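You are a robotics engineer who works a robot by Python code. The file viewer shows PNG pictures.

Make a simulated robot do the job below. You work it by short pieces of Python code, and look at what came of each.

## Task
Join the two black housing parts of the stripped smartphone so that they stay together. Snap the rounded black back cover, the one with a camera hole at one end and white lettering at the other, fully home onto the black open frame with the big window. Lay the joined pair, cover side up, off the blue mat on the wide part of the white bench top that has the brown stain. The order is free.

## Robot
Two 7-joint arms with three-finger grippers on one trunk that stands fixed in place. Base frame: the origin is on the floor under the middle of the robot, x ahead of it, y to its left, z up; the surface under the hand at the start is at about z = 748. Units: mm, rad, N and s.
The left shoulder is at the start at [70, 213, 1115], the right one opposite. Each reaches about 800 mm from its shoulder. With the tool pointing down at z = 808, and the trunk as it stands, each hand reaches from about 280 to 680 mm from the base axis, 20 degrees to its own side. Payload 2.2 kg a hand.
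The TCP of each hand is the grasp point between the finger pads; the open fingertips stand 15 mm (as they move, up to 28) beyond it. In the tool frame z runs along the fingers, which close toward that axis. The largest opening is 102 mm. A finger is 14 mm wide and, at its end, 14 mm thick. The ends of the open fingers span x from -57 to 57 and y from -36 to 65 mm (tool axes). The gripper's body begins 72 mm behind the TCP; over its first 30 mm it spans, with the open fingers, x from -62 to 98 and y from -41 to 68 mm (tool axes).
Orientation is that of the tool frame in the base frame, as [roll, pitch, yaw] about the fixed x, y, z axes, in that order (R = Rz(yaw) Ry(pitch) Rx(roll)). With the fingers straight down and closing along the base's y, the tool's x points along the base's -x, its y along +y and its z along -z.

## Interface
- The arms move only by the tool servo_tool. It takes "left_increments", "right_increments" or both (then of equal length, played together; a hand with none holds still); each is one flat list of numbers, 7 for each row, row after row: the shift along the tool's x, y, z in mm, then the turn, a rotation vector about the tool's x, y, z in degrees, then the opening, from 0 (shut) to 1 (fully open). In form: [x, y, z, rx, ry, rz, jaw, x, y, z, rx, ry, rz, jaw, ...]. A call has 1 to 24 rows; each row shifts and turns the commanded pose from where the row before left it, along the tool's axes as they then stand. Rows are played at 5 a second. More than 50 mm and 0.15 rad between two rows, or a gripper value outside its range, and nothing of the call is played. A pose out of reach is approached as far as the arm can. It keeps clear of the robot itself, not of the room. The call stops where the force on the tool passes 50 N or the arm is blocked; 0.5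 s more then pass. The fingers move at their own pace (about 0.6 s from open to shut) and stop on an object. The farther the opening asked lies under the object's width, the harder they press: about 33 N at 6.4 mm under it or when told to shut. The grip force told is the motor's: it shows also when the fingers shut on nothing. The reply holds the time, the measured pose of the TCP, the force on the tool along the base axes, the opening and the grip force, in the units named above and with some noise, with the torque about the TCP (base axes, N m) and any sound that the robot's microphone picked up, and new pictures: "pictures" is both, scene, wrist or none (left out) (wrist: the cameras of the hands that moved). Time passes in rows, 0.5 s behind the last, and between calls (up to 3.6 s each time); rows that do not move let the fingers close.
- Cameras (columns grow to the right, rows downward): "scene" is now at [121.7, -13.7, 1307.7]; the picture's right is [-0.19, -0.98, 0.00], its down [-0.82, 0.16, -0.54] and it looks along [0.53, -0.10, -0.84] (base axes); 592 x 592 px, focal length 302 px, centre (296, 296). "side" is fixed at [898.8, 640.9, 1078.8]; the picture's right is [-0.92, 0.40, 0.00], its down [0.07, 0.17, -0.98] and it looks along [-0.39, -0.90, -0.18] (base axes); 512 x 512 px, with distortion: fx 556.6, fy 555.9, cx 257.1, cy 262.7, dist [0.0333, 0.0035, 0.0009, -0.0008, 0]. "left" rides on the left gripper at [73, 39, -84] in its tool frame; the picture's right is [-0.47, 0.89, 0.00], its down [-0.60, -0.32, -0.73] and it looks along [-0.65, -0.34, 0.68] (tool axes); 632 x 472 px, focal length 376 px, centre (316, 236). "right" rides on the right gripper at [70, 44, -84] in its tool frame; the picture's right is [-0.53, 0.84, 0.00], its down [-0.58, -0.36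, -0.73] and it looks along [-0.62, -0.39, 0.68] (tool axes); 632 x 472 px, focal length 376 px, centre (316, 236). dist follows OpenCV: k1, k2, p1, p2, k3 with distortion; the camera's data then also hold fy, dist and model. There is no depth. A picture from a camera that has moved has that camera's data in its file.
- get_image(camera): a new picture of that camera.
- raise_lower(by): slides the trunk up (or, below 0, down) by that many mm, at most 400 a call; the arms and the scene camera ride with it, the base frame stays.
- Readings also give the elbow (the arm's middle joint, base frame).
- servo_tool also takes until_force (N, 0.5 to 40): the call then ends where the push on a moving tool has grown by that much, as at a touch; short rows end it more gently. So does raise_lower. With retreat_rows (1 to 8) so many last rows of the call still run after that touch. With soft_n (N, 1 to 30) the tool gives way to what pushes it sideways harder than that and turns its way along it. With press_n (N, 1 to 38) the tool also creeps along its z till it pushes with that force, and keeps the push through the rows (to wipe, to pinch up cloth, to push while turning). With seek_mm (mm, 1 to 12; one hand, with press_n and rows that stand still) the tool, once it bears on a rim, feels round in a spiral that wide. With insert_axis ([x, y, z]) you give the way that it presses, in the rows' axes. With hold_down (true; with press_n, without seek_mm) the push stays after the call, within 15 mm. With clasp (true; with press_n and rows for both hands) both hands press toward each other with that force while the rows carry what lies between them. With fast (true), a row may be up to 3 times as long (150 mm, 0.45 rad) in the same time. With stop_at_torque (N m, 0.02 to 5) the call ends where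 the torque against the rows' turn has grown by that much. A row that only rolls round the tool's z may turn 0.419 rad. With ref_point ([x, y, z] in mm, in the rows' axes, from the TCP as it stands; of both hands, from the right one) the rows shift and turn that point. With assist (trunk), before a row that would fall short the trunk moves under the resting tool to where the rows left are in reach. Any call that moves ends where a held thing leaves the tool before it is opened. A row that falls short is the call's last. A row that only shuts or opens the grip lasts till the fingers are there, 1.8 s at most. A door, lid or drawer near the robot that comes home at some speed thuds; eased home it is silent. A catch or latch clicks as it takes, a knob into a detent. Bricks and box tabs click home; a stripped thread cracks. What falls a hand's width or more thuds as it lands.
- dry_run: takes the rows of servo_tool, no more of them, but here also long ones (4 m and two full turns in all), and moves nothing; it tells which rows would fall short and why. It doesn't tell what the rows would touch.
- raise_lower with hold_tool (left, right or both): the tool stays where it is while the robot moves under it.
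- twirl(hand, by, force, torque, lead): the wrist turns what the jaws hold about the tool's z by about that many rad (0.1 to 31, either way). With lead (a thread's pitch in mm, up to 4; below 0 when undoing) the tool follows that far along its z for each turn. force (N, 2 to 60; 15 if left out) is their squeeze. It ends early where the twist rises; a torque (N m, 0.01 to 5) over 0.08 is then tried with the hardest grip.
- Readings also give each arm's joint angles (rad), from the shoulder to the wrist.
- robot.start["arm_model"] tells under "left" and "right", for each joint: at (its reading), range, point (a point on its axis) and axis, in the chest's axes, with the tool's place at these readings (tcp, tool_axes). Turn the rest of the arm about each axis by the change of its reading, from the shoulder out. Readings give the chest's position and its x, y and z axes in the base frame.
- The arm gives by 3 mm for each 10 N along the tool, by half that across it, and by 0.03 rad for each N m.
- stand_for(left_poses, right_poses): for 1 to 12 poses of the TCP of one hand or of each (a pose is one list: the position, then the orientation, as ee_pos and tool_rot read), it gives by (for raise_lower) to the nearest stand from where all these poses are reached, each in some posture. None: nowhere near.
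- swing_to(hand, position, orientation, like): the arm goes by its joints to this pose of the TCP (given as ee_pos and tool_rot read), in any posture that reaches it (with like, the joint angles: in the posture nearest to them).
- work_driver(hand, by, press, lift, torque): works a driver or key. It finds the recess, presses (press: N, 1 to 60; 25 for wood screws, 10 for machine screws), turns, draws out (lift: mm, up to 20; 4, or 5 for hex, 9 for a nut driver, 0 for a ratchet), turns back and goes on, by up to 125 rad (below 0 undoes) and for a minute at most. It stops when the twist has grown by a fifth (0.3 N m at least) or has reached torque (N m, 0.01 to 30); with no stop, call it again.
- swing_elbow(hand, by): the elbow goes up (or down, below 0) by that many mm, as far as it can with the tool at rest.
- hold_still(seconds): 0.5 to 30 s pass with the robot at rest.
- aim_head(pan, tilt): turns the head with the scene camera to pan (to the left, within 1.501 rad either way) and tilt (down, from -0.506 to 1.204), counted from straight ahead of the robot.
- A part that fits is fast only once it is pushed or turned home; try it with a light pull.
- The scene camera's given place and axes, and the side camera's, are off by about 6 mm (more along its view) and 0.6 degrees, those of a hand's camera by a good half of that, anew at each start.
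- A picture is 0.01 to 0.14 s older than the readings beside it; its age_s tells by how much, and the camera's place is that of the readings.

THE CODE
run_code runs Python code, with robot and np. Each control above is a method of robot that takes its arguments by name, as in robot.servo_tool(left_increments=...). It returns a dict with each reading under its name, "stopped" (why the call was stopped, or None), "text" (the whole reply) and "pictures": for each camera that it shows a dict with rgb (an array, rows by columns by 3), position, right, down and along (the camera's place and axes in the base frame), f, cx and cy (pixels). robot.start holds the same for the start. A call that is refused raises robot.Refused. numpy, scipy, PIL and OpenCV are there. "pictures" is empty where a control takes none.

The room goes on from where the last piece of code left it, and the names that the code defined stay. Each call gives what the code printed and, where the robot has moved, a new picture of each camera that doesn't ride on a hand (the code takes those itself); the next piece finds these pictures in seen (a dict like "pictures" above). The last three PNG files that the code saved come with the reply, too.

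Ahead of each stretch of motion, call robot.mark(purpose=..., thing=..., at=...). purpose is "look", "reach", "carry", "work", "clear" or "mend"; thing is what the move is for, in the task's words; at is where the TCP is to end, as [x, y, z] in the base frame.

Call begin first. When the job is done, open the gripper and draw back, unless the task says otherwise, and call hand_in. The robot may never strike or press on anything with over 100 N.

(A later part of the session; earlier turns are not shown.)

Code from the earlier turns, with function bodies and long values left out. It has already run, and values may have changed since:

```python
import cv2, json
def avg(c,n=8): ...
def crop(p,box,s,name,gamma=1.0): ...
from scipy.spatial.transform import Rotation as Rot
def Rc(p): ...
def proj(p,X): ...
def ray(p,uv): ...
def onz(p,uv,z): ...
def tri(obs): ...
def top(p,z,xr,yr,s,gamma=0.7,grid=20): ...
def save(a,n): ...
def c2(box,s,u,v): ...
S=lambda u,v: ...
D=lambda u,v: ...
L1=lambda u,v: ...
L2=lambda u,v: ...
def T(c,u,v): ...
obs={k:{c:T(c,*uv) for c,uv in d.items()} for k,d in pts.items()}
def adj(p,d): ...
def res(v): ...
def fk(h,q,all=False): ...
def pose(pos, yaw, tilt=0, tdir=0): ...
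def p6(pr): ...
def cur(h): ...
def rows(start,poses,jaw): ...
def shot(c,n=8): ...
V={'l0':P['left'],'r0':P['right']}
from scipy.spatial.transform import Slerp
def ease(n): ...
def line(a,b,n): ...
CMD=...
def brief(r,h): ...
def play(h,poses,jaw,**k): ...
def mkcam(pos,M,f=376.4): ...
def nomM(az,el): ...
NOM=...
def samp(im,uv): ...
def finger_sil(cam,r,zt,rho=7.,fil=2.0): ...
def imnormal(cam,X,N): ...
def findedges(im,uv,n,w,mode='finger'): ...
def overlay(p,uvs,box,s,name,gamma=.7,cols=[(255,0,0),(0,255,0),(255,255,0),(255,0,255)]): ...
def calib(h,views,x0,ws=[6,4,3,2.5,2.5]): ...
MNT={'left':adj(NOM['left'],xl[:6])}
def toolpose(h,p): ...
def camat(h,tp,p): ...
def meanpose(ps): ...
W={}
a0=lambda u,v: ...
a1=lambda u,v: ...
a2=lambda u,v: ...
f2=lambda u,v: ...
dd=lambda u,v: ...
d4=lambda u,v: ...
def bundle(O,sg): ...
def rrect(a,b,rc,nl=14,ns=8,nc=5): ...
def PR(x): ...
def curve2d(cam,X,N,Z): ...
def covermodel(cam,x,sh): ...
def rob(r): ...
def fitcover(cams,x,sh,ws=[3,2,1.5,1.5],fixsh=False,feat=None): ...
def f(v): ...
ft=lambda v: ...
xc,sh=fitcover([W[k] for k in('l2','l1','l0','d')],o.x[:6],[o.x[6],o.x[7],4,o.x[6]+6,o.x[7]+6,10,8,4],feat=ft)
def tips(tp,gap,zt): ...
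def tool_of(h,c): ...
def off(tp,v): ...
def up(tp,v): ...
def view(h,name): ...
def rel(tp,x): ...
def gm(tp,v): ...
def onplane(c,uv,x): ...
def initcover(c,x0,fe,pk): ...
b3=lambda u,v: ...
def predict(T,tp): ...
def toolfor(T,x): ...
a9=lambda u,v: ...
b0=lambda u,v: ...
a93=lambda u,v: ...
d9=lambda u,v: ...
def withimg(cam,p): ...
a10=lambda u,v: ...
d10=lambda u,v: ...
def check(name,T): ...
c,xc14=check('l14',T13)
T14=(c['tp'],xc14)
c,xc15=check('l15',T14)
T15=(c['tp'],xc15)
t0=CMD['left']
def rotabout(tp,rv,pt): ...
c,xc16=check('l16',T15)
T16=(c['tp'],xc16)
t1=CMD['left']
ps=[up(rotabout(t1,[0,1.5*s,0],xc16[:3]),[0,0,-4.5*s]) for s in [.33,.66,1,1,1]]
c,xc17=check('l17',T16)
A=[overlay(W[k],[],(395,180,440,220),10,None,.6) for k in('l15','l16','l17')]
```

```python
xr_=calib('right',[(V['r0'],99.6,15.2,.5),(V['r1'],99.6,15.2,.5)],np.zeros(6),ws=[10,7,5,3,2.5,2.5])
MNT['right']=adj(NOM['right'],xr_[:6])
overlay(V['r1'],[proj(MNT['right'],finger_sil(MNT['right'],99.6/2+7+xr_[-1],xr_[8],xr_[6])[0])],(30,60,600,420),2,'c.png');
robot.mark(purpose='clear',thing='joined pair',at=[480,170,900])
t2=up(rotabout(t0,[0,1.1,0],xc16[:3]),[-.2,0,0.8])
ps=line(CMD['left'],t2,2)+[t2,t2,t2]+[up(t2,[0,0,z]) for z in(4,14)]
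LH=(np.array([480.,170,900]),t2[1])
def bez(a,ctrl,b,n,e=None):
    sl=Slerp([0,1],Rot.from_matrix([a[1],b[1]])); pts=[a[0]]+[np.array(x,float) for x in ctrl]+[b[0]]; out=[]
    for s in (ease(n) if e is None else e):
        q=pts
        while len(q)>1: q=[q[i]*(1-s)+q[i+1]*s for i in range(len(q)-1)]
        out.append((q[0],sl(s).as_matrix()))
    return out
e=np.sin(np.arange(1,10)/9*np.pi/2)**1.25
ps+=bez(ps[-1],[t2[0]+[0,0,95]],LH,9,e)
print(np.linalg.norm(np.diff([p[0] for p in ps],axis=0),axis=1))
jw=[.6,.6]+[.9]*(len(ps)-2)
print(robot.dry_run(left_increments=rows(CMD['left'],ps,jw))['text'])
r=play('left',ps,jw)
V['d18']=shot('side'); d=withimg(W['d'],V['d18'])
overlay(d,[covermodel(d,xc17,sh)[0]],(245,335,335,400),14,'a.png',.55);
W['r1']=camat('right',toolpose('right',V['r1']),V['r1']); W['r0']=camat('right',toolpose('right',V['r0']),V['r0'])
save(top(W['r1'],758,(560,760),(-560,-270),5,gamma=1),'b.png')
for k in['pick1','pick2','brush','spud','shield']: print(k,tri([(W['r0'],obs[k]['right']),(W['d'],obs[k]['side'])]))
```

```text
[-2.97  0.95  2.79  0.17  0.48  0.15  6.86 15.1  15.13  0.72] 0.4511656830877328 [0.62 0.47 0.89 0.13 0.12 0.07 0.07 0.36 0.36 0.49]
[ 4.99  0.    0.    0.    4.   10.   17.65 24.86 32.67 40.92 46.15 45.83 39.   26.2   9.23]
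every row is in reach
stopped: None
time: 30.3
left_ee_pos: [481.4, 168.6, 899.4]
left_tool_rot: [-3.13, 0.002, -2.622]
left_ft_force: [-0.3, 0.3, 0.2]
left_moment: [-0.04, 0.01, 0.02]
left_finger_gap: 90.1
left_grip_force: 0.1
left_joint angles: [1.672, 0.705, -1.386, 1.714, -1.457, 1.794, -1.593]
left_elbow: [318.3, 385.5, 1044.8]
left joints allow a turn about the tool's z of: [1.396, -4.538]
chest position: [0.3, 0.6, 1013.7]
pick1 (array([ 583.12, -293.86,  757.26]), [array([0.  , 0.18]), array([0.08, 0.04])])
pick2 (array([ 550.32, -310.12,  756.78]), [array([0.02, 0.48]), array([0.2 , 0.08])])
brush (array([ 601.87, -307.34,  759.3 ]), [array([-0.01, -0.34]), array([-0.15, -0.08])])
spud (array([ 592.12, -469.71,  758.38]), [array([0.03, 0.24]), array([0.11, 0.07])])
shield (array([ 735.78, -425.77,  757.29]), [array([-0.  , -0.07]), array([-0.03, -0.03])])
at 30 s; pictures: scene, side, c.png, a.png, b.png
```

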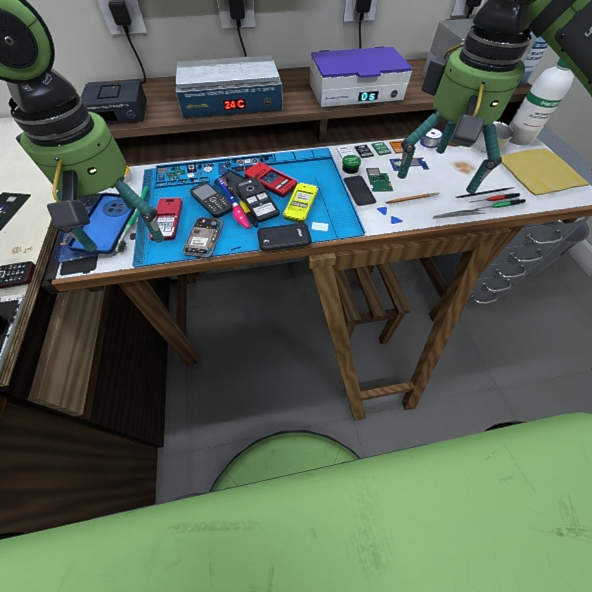

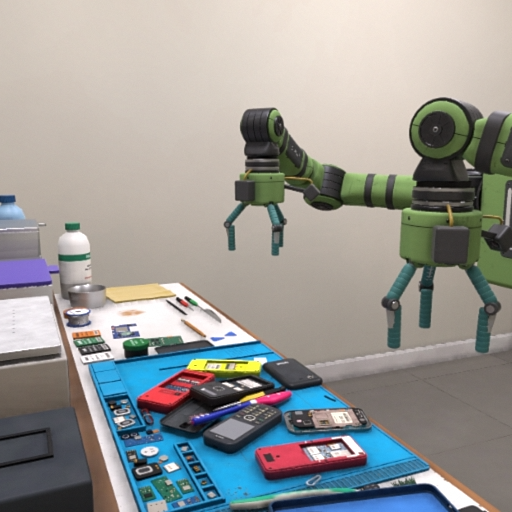

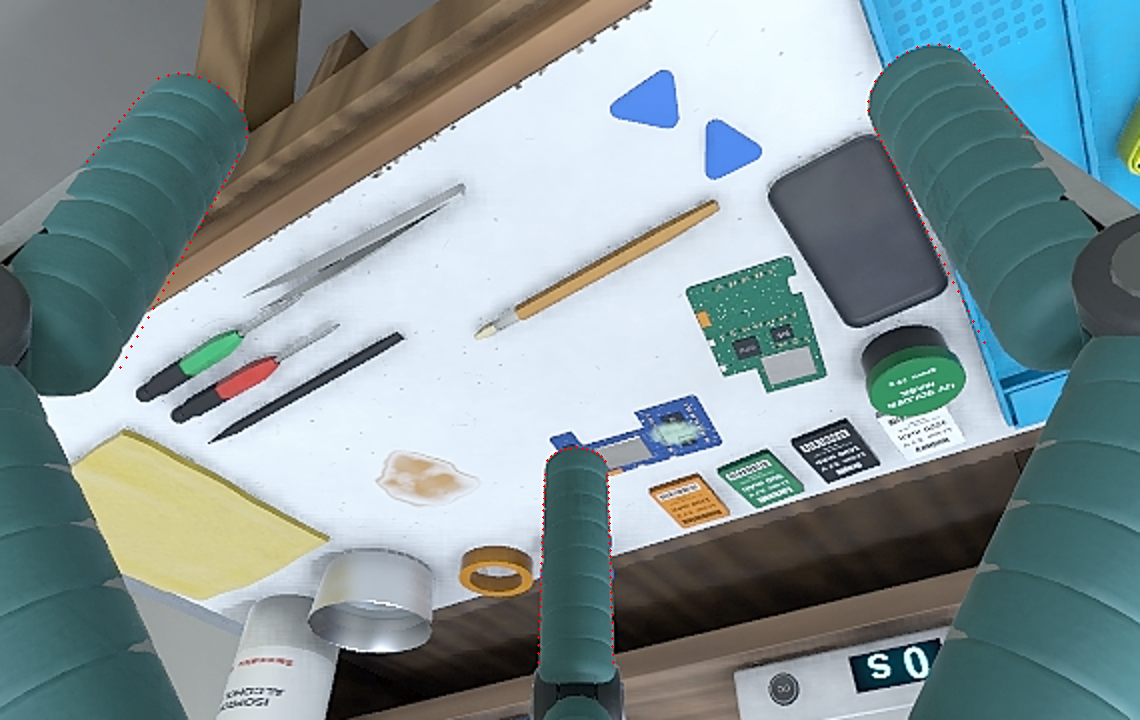

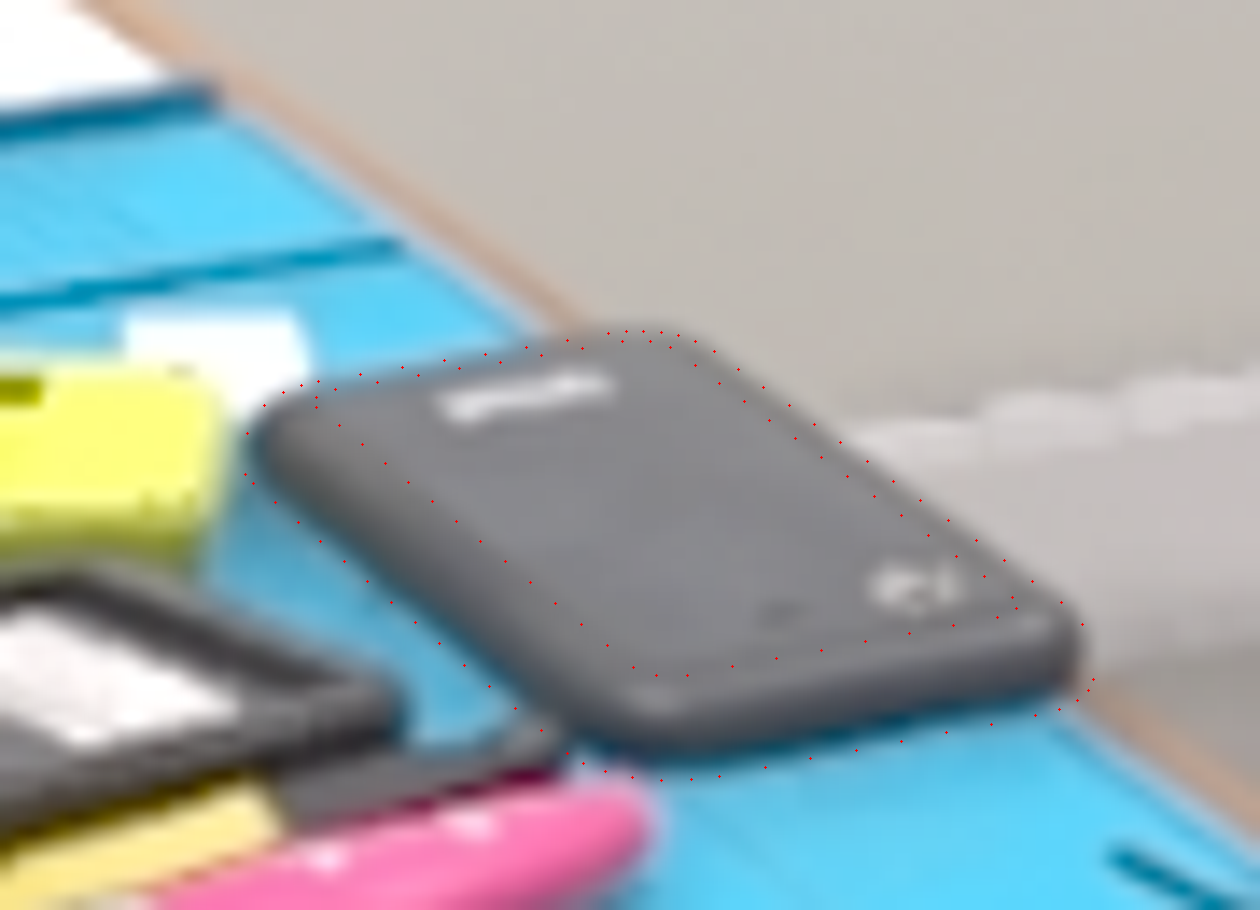

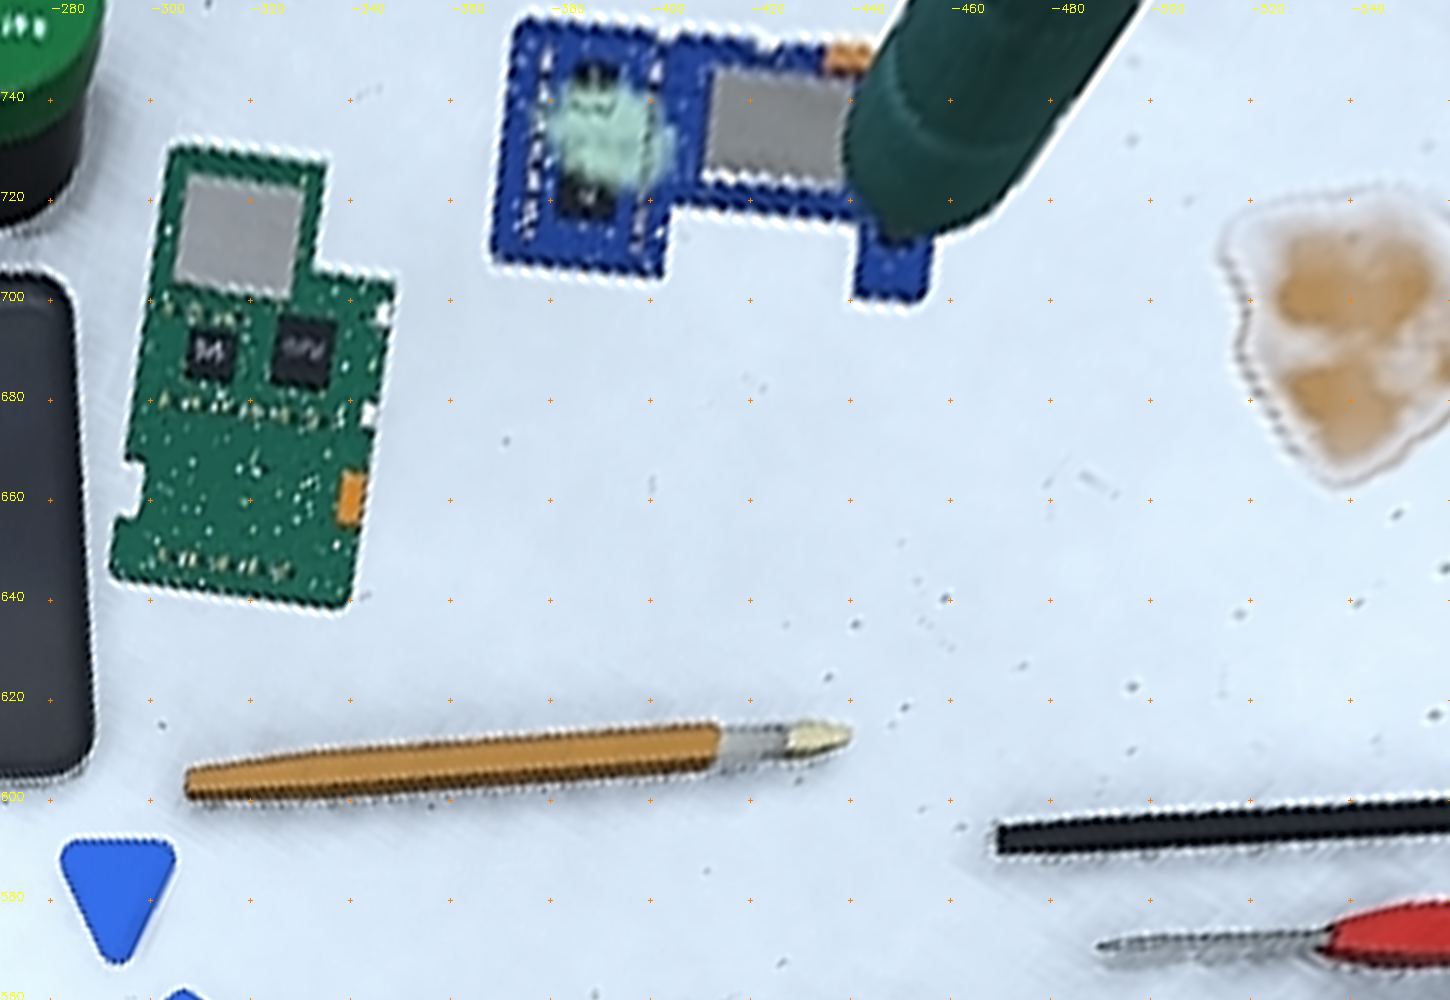

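```python
robot.mark(purpose='reach',thing='joined pair',at=[528,-70,784])
CMD['right']=meanpose([cur('right'),toolpose('right',V['r1'])])
GR=pose((527.8,-69.8,783.9),-0.3,3,0); PL=pose((643,-411,781),-1,8,-5)
pre=off(GR,[0,0,-32])
ps=bez(CMD['right'],[pre[0]+[-5,-40,75]],pre,17)
print(np.linalg.norm(np.diff([p[0] for p in ps],axis=0),axis=1))
print(robot.dry_run(right_increments=rows(CMD['right'],ps+[GR,up(GR,[0,0,50]),up(PL,[-10,0,45]),up(PL,[0,0,10]),PL],.96))['text'])
```

```text
[11.22 17.04 21.38 24.21 25.65 25.83 24.98 23.33 21.14 18.63 15.97 13.28 10.57  7.8   4.88  1.7 ]
every row is in reach
at 30 s; pictures: scene, side
```

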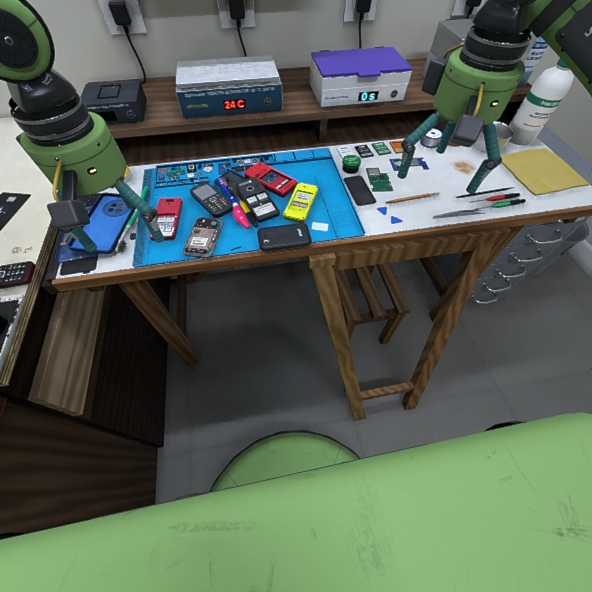

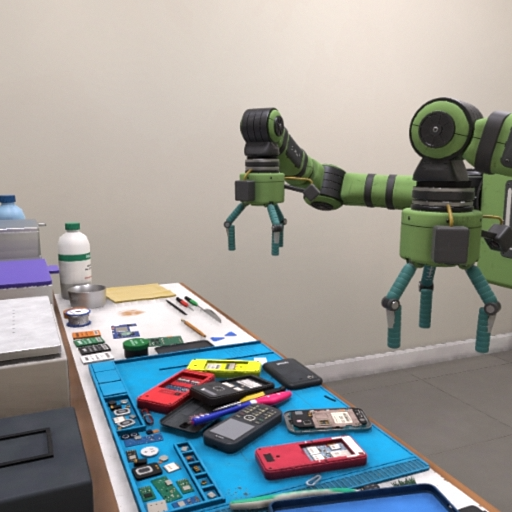

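```python
r=play('right',ps,.96)
c=view('right','r2'); print(p6(c['tp']),p6(pre))
x0=np.array([541.4,-69.8,769.5,0,0,-.35])
xp2,_=fitcover([c],x0,sh,ws=[8,5,3,2,1.5],fixsh=True)
overlay(c,[covermodel(c,xp2,sh)[0],covermodel(c,x0,sh)[0]],(100,0,540,330),3,'a.png',.6);
xr=(485,610);yr=(-140,0);s=8
a=top(c,769.5,xr,yr,s,gamma=.6,grid=10)
for g,z,col in[(81,21.1,(255,0,0)),(95.7,16.7,(0,255,0))]:
    for t in tips(GR,g,z): cv2.circle(a,(int((yr[1]-t[1])*s),int((xr[1]-t[0])*s)),7*s,col,1)
save(a,'b.png'); print(tips(GR,81,21.1))
```

```text
stopped: None
time: 34.1
right_ee_pos: [527.5, -69.5, 815.2]
right_tool_rot: [3.091, 0.004, 1.57]
right_ft_force: [0.2, 0.2, -0.3]
right_moment: [-0.02, 0.02, 0.01]
right_finger_gap: 95.8
right_grip_force: 0.1
right_joint angles: [1.588, 0.384, -1.552, 1.47, -1.602, 1.578, -0.483]
right_elbow: [358.7, -302.0, 1019.7]
right joints allow a turn about the tool's z of: [3.491, -2.443]
chest position: [0.3, 0.5, 1013.5]
[527.2215334255802, -68.56271787625286, 814.8443653941645, 3.0906025589887784, 0.003799131724956162, 1.569328045115773] [526.1252494002257, -69.8, 815.8561451121464, 3.089233492455146, -0.00027402917740038113, 1.5655675146472776]
[540.26 -71.58 769.88   0.65   1.61  -0.57] [21.97 44.11  4.06 29.67 51.87 11.52  7.8   5.9 ] 0.12723957292173027
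[[ 576.64  -70.05  765.33]
 [ 504.82 -111.07  761.57]
 [ 505.25  -28.28  761.59]]
at 34 s; pictures: scene, side, a.png, b.png
```

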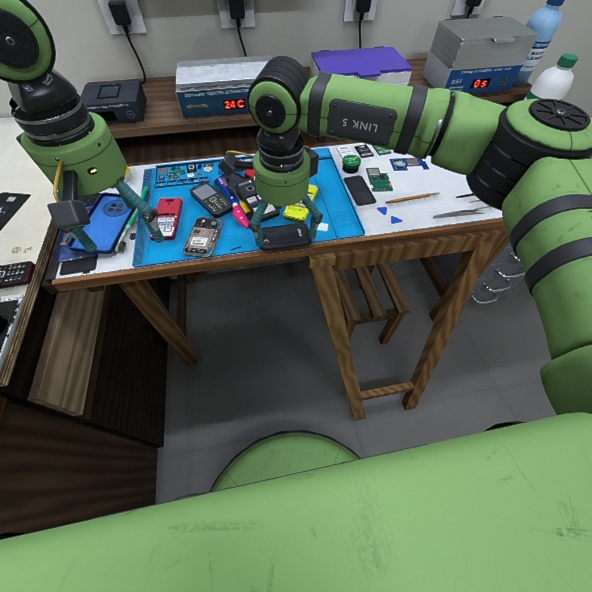

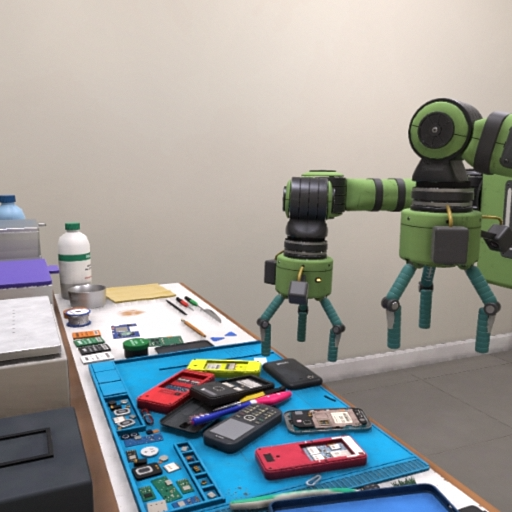

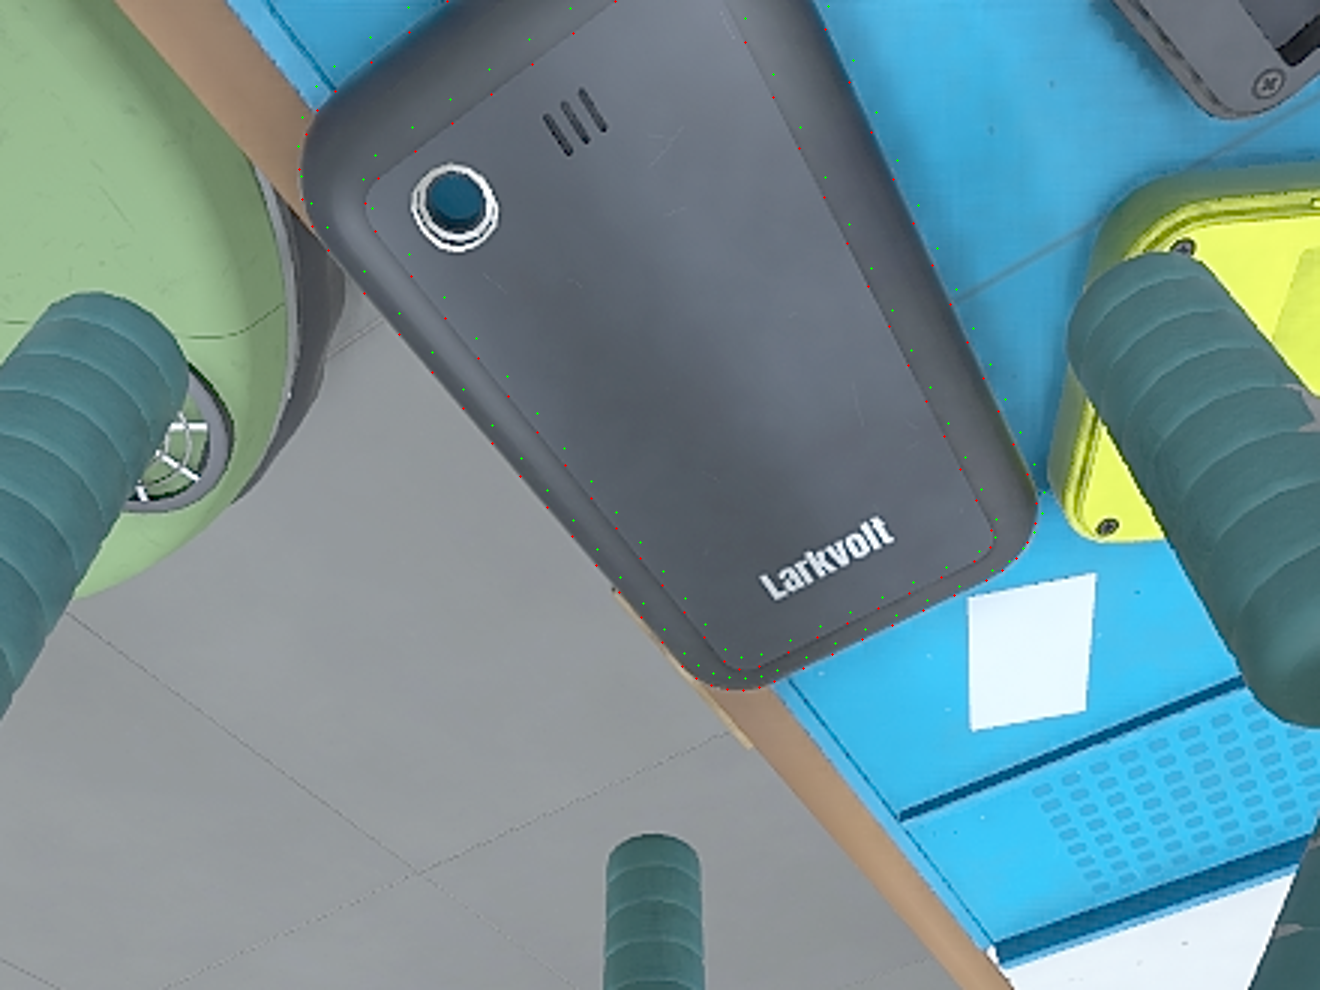

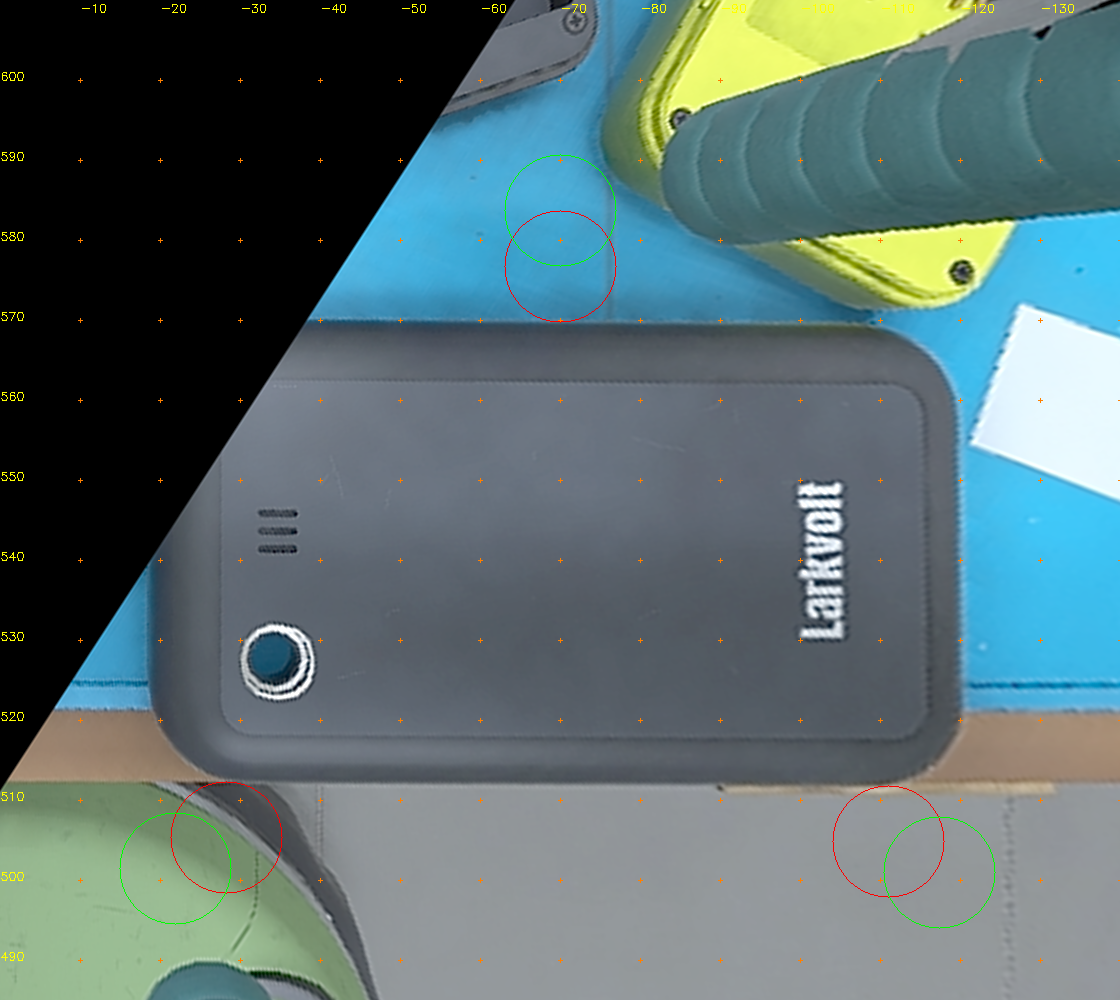

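```python
CMD['right']=c['tp']; GR=pose((527.0,-70.8,784.1),-0.5,3,0); G2=up(GR,[-1.2,0,0])
r=play('right',[up(off(G2,[0,0,-26]),[1,1.2,0]),off(G2,[0,0,-16]),off(G2,[0,0,-9]),off(G2,[0,0,-4]),G2],.93,until_force=4)
c=view('right','r3'); print(p6(c['tp']),p6(G2))
xp3,_=fitcover([c],xp2,sh,ws=[8,5,3,2,1.5],fixsh=True)
p,R=PR(xp3); print((tips(c['tp'],r['right_finger_gap'],17.7)-p)@R); print((tips(c['tp'],81,21.1)-p)@R); print(tips(c['tp'],81,21.1))
overlay(c,[covermodel(c,xp3,sh)[0]],(80,0,560,360),3,'a.png',.6);
d=withimg(W['d'],shot('side')); overlay(d,[proj(d,tips(c['tp'],r['right_finger_gap'],17.7))],(245,335,345,400),14,'b.png',.55);
```

```text
stopped: None
time: 35.8
right_ee_pos: [525.0, -70.8, 785.2]
right_tool_rot: [3.089, -0.004, 1.561]
right_ft_force: [0.7, 0.1, 0.7]
right_moment: [-0.02, -0.03, 0.04]
right_finger_gap: 92.7
right_grip_force: 0.1
right_joint angles: [1.538, 0.401, -1.574, 1.487, -1.644, 1.524, -0.473]
right_elbow: [360.7, -303.6, 1005.1]
right joints allow a turn about the tool's z of: [3.491, -2.443]
chest position: [0.3, 0.5, 1013.5]
[525.0062016106285, -69.89740520914184, 785.0860560937338, 3.0898212546146335, -0.004729154917810785, 1.5605435279813897] [525.8, -70.8, 784.1, 3.089234766091965, -0.000456711595872461, 1.5620816394944081]
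[539.5  -70.06 770.36   0.71   1.43  -0.61] [21.97 44.11  4.06 29.67 51.87 11.52  7.8   5.9 ] 0.30480520650987286
[[ 40.     0.1    0.83]
 [-40.22 -46.44  -4.99]
 [-40.26  46.48  -5.7 ]]
[[ 34.42   0.07  -3.01]
 [-37.05 -41.4   -8.19]
 [-37.08  41.39  -8.83]]
[[ 573.83  -70.31  766.49]
 [ 501.81 -110.95  762.58]
 [ 502.66  -28.17  762.97]]
at 36 s; pictures: scene, side, a.png, b.png
```

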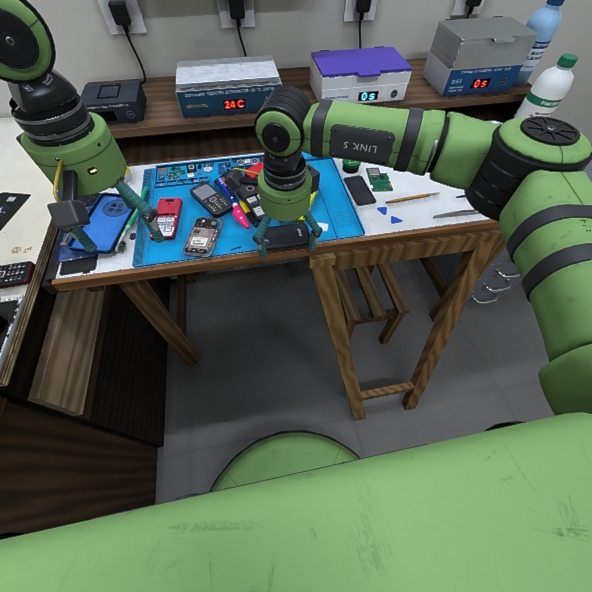

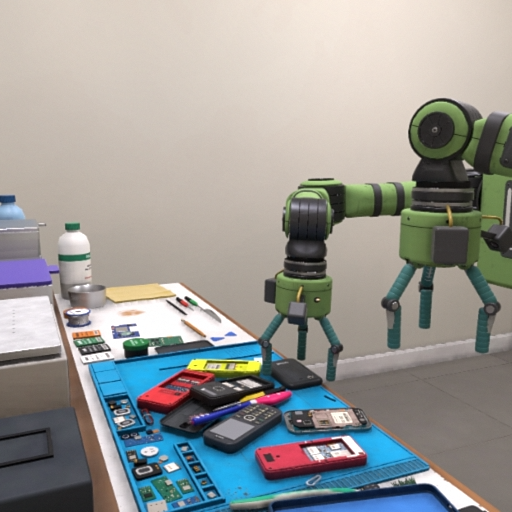

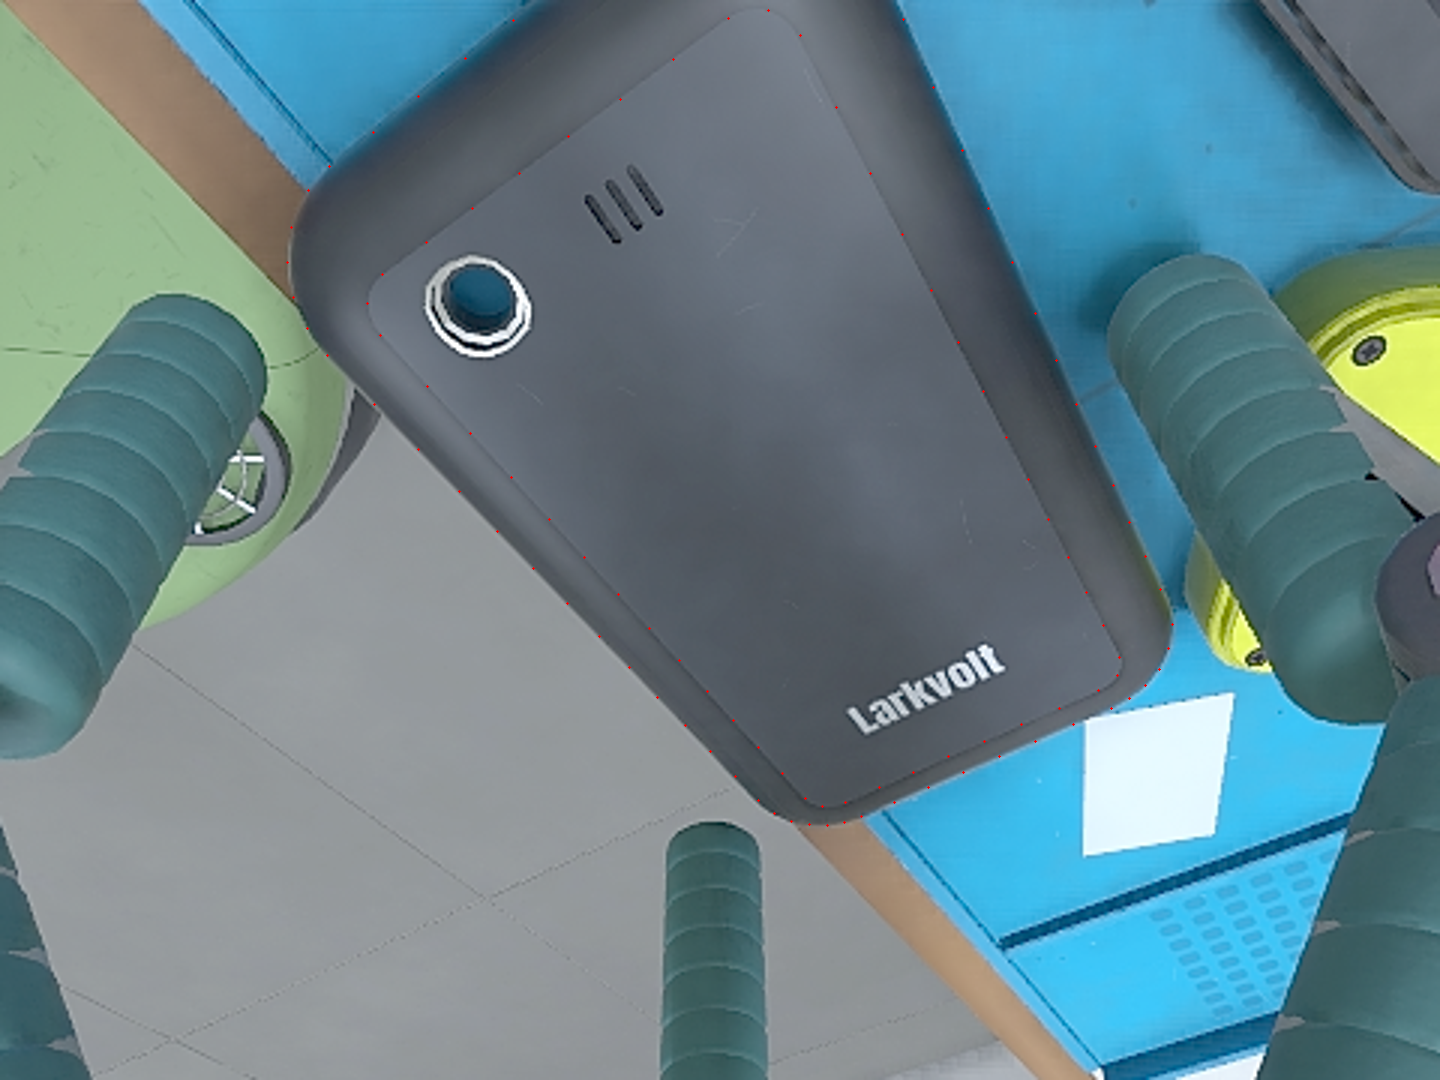

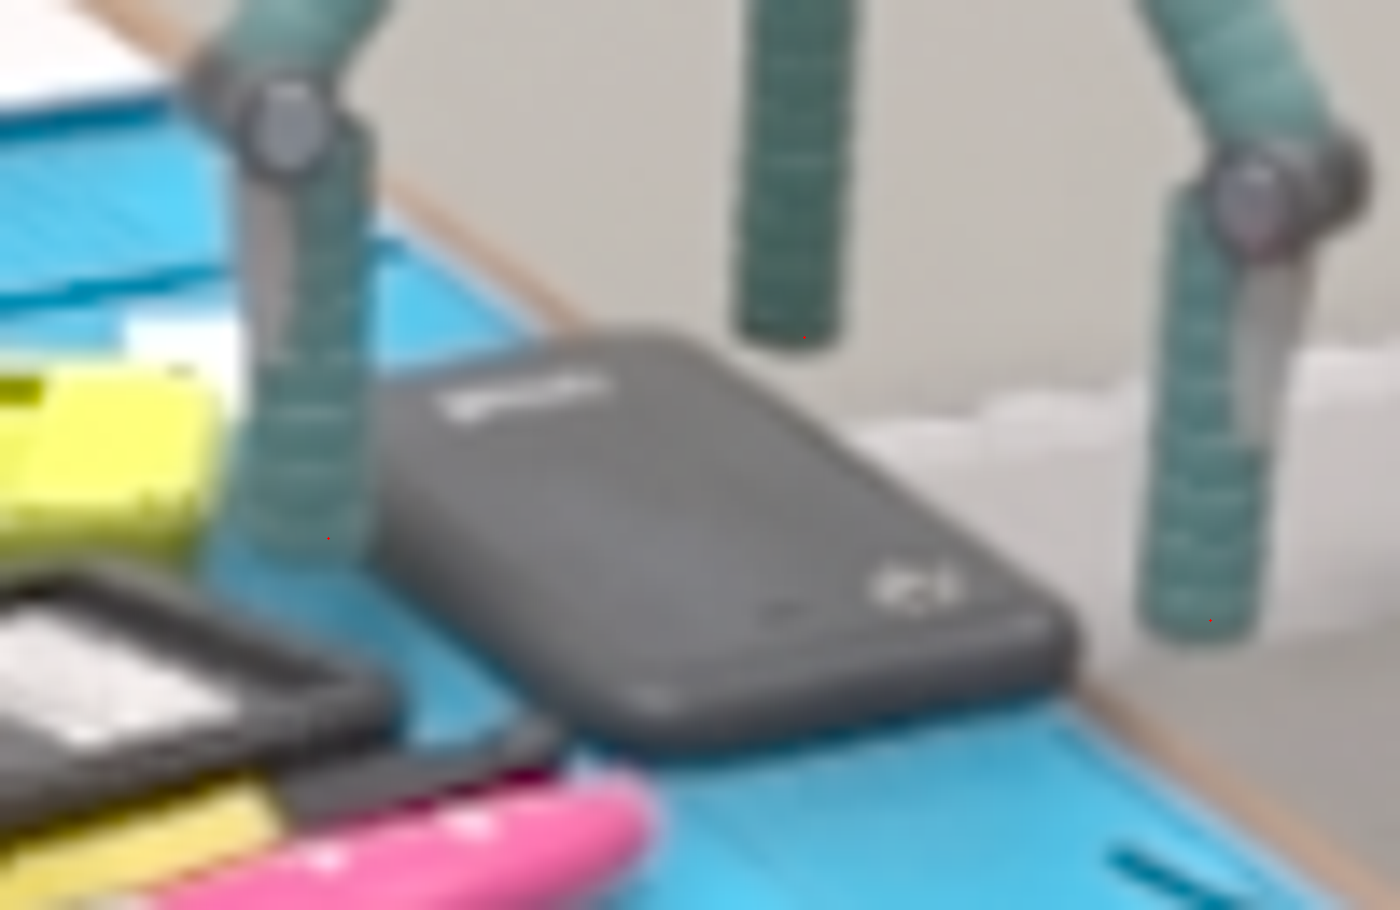

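```python
t0=CMD['right']; t1=up(rotabout(t0,[0,.5,0],[502,-70,763]),[1.3,-.2,-1.1])
r=play('right',[t1]*6,[.93,.89,.85,.78,.6,.6])
c=view('right','r4'); print(p6(c['tp']))
xp4,_=fitcover([c],xp3,sh,ws=[8,5,3,2,1.5],fixsh=True)
p,R=PR(xp4); print((tips(c['tp'],r['right_finger_gap'],21.1)-p)@R)
overlay(c,[covermodel(c,xp4,sh)[0]],(80,0,560,360),3,'a.png',.6);
d=withimg(W['d'],shot('side')); overlay(d,[],(245,335,345,400),14,'b.png',.55);
```

```text
stopped: None
time: 37.4
right_ee_pos: [526.3, -71.0, 784.1]
right_tool_rot: [3.098, -0.008, 1.559]
right_ft_force: [1.7, -1.0, 2.4]
right_mean force: [0.15, -0.21, 0.77]
right_moment: [0.04, 0.0, -0.05]
right_finger_gap: 81.0
right_grip_force: 32.0
right_joint angles: [1.534, 0.396, -1.574, 1.471, -1.639, 1.524, -0.485]
right_elbow: [359.0, -300.8, 1003.1]
right joints allow a turn about the tool's z of: [3.491, -2.443]
chest position: [0.1, 0.5, 1013.6]
[526.2628246112818, -70.89176830743739, 783.8463060988026, 3.0977863818185947, -0.0071489055524982525, 1.5603484124483167]
[539.   -70.95 770.04   0.63   0.98  -0.94] [21.97 44.11  4.06 29.67 51.87 11.52  7.8   5.9 ] 0.47727161610556645
[[ 36.02   0.23  -4.57]
 [-35.29 -41.62  -8.76]
 [-35.79  41.17  -9.08]]
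at 37 s; pictures: scene, side, a.png, b.png
```

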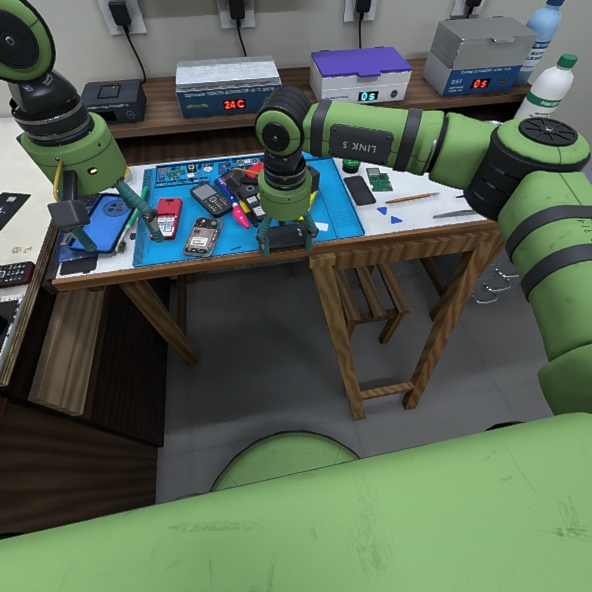

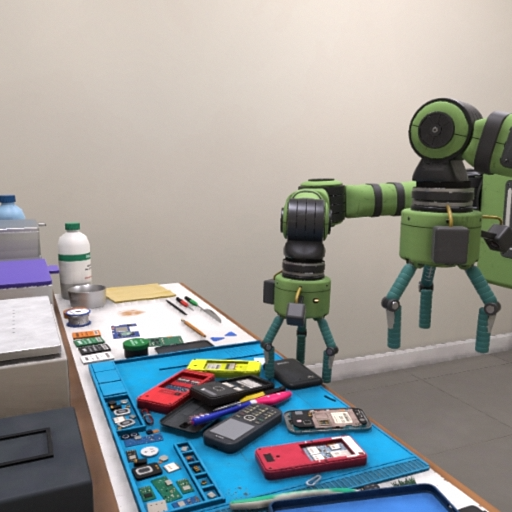

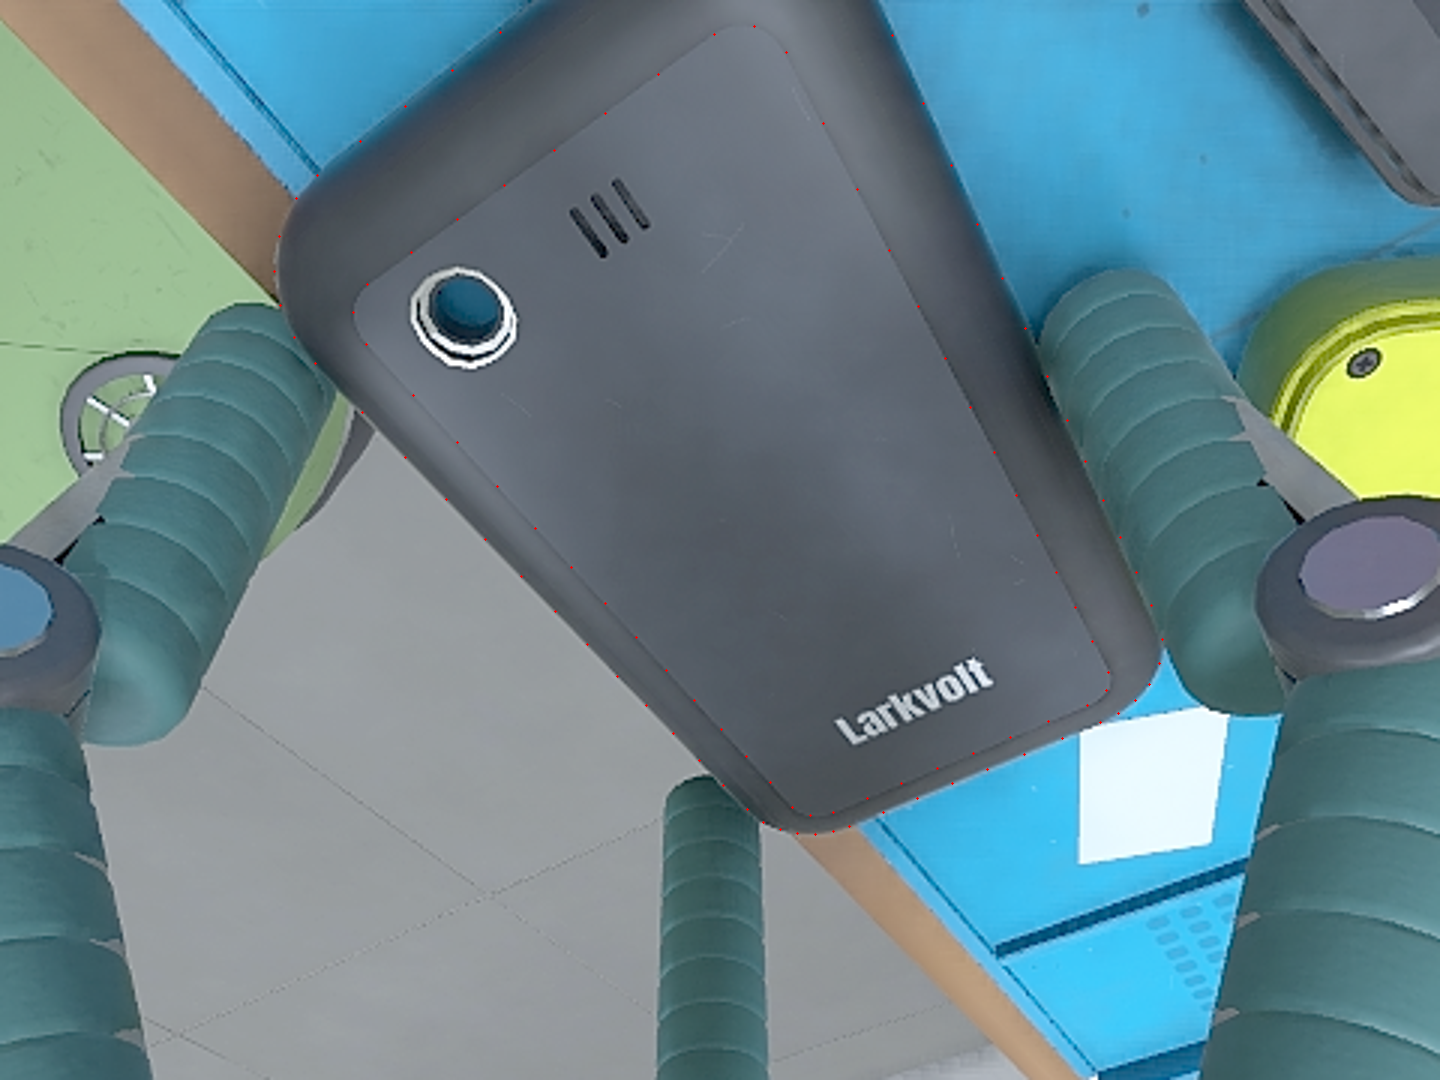

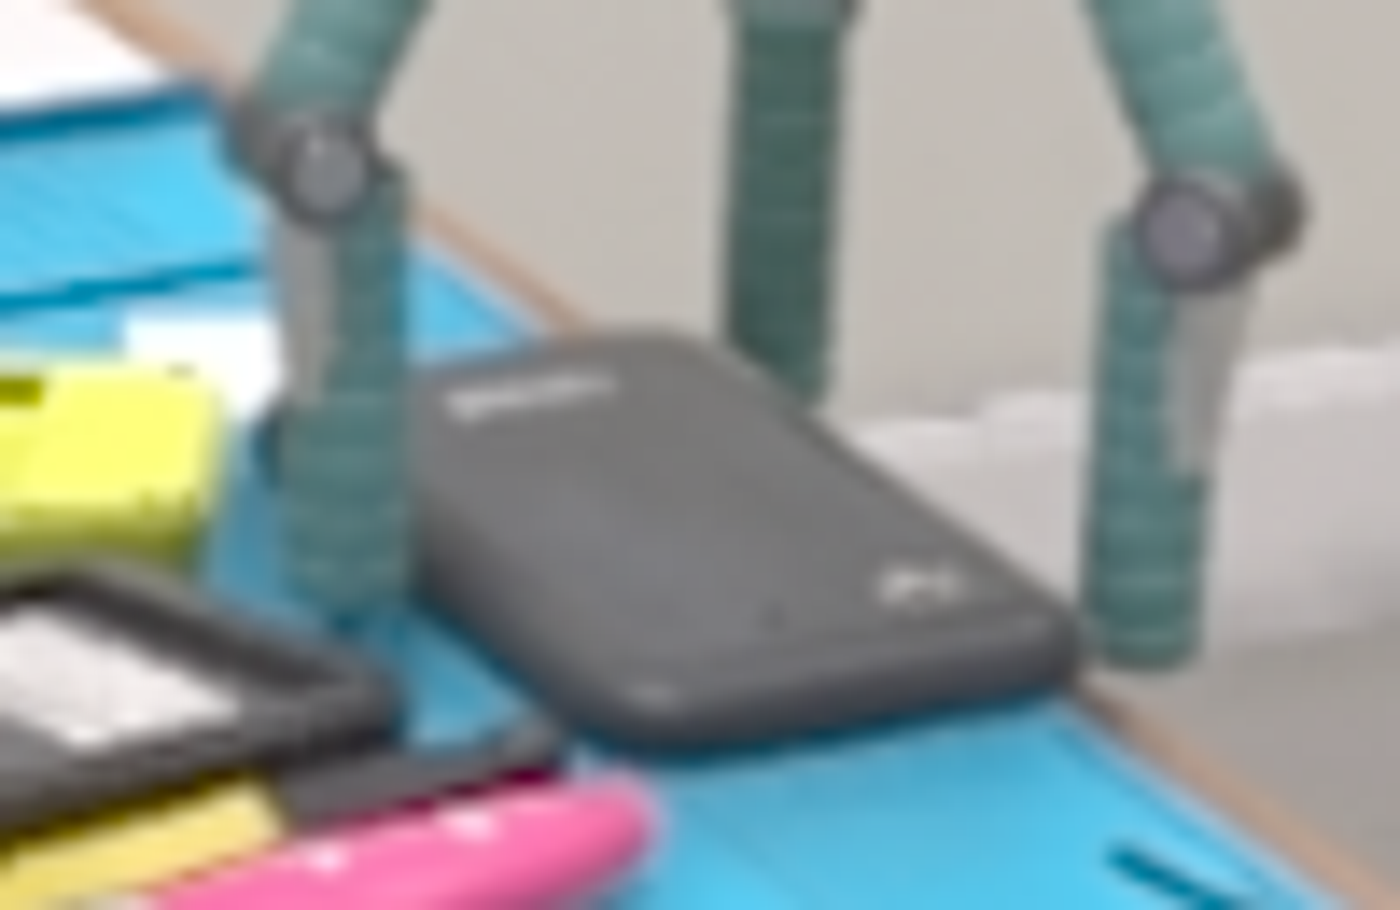

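```python
robot.mark(purpose='carry',thing='joined pair to the white bench top',at=[644,-411,782])
T4=(c['tp'],xp4); CMD['right']=c['tp']; t0=CMD['right']
r=play('right',[up(t0,v) for v in([-.5,0,3],[-1,0,11],[-1,-1,20],[0,-4,26])],.6)
c=view('right','r5'); print(p6(c['tp']))
xp5,_=fitcover([c],predict(T4,c['tp']),sh,ws=[4,3,2,1.5],fixsh=True)
p,R=PR(xp5); print((tips(c['tp'],r['right_finger_gap'],21.1)-p)@R)
overlay(c,[covermodel(c,xp5,sh)[0]],(80,0,560,360),2,'a.png',.6);
d=withimg(W['d'],shot('side')); overlay(d,[],(245,325,345,400),14,'b.png',.55);
l=shot('left'); crop(l,(0,0,632,472),2,'c.png',.7)
```

```text
stopped: None
time: 38.7
right_ee_pos: [526.9, -74.9, 808.8]
right_tool_rot: [3.098, -0.008, 1.559]
right_ft_force: [0.2, 0.4, -0.1]
right_moment: [0.01, 0.0, -0.01]
right_finger_gap: 81.0
right_grip_force: 32.3
right_joint angles: [1.574, 0.407, -1.55, 1.477, -1.604, 1.567, -0.49]
right_elbow: [357.4, -303.6, 1018.3]
right joints allow a turn about the tool's z of: [3.491, -2.443]
chest position: [0.3, 0.5, 1013.5]
[526.9782667789518, -75.10833356320869, 808.9462670539705, 3.09793770014251, -0.007956927167574124, 1.56002685481494]
[539.67 -75.2  795.03   0.59   0.99  -0.93] [21.97 44.11  4.06 29.67 51.87 11.52  7.8   5.9 ] 0.15526348331330822
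[[ 36.07   0.25  -4.46]
 [-35.27 -41.55  -8.72]
 [-35.73  41.24  -8.92]]
at 39 s; pictures: scene, side, a.png, b.png, c.png
```

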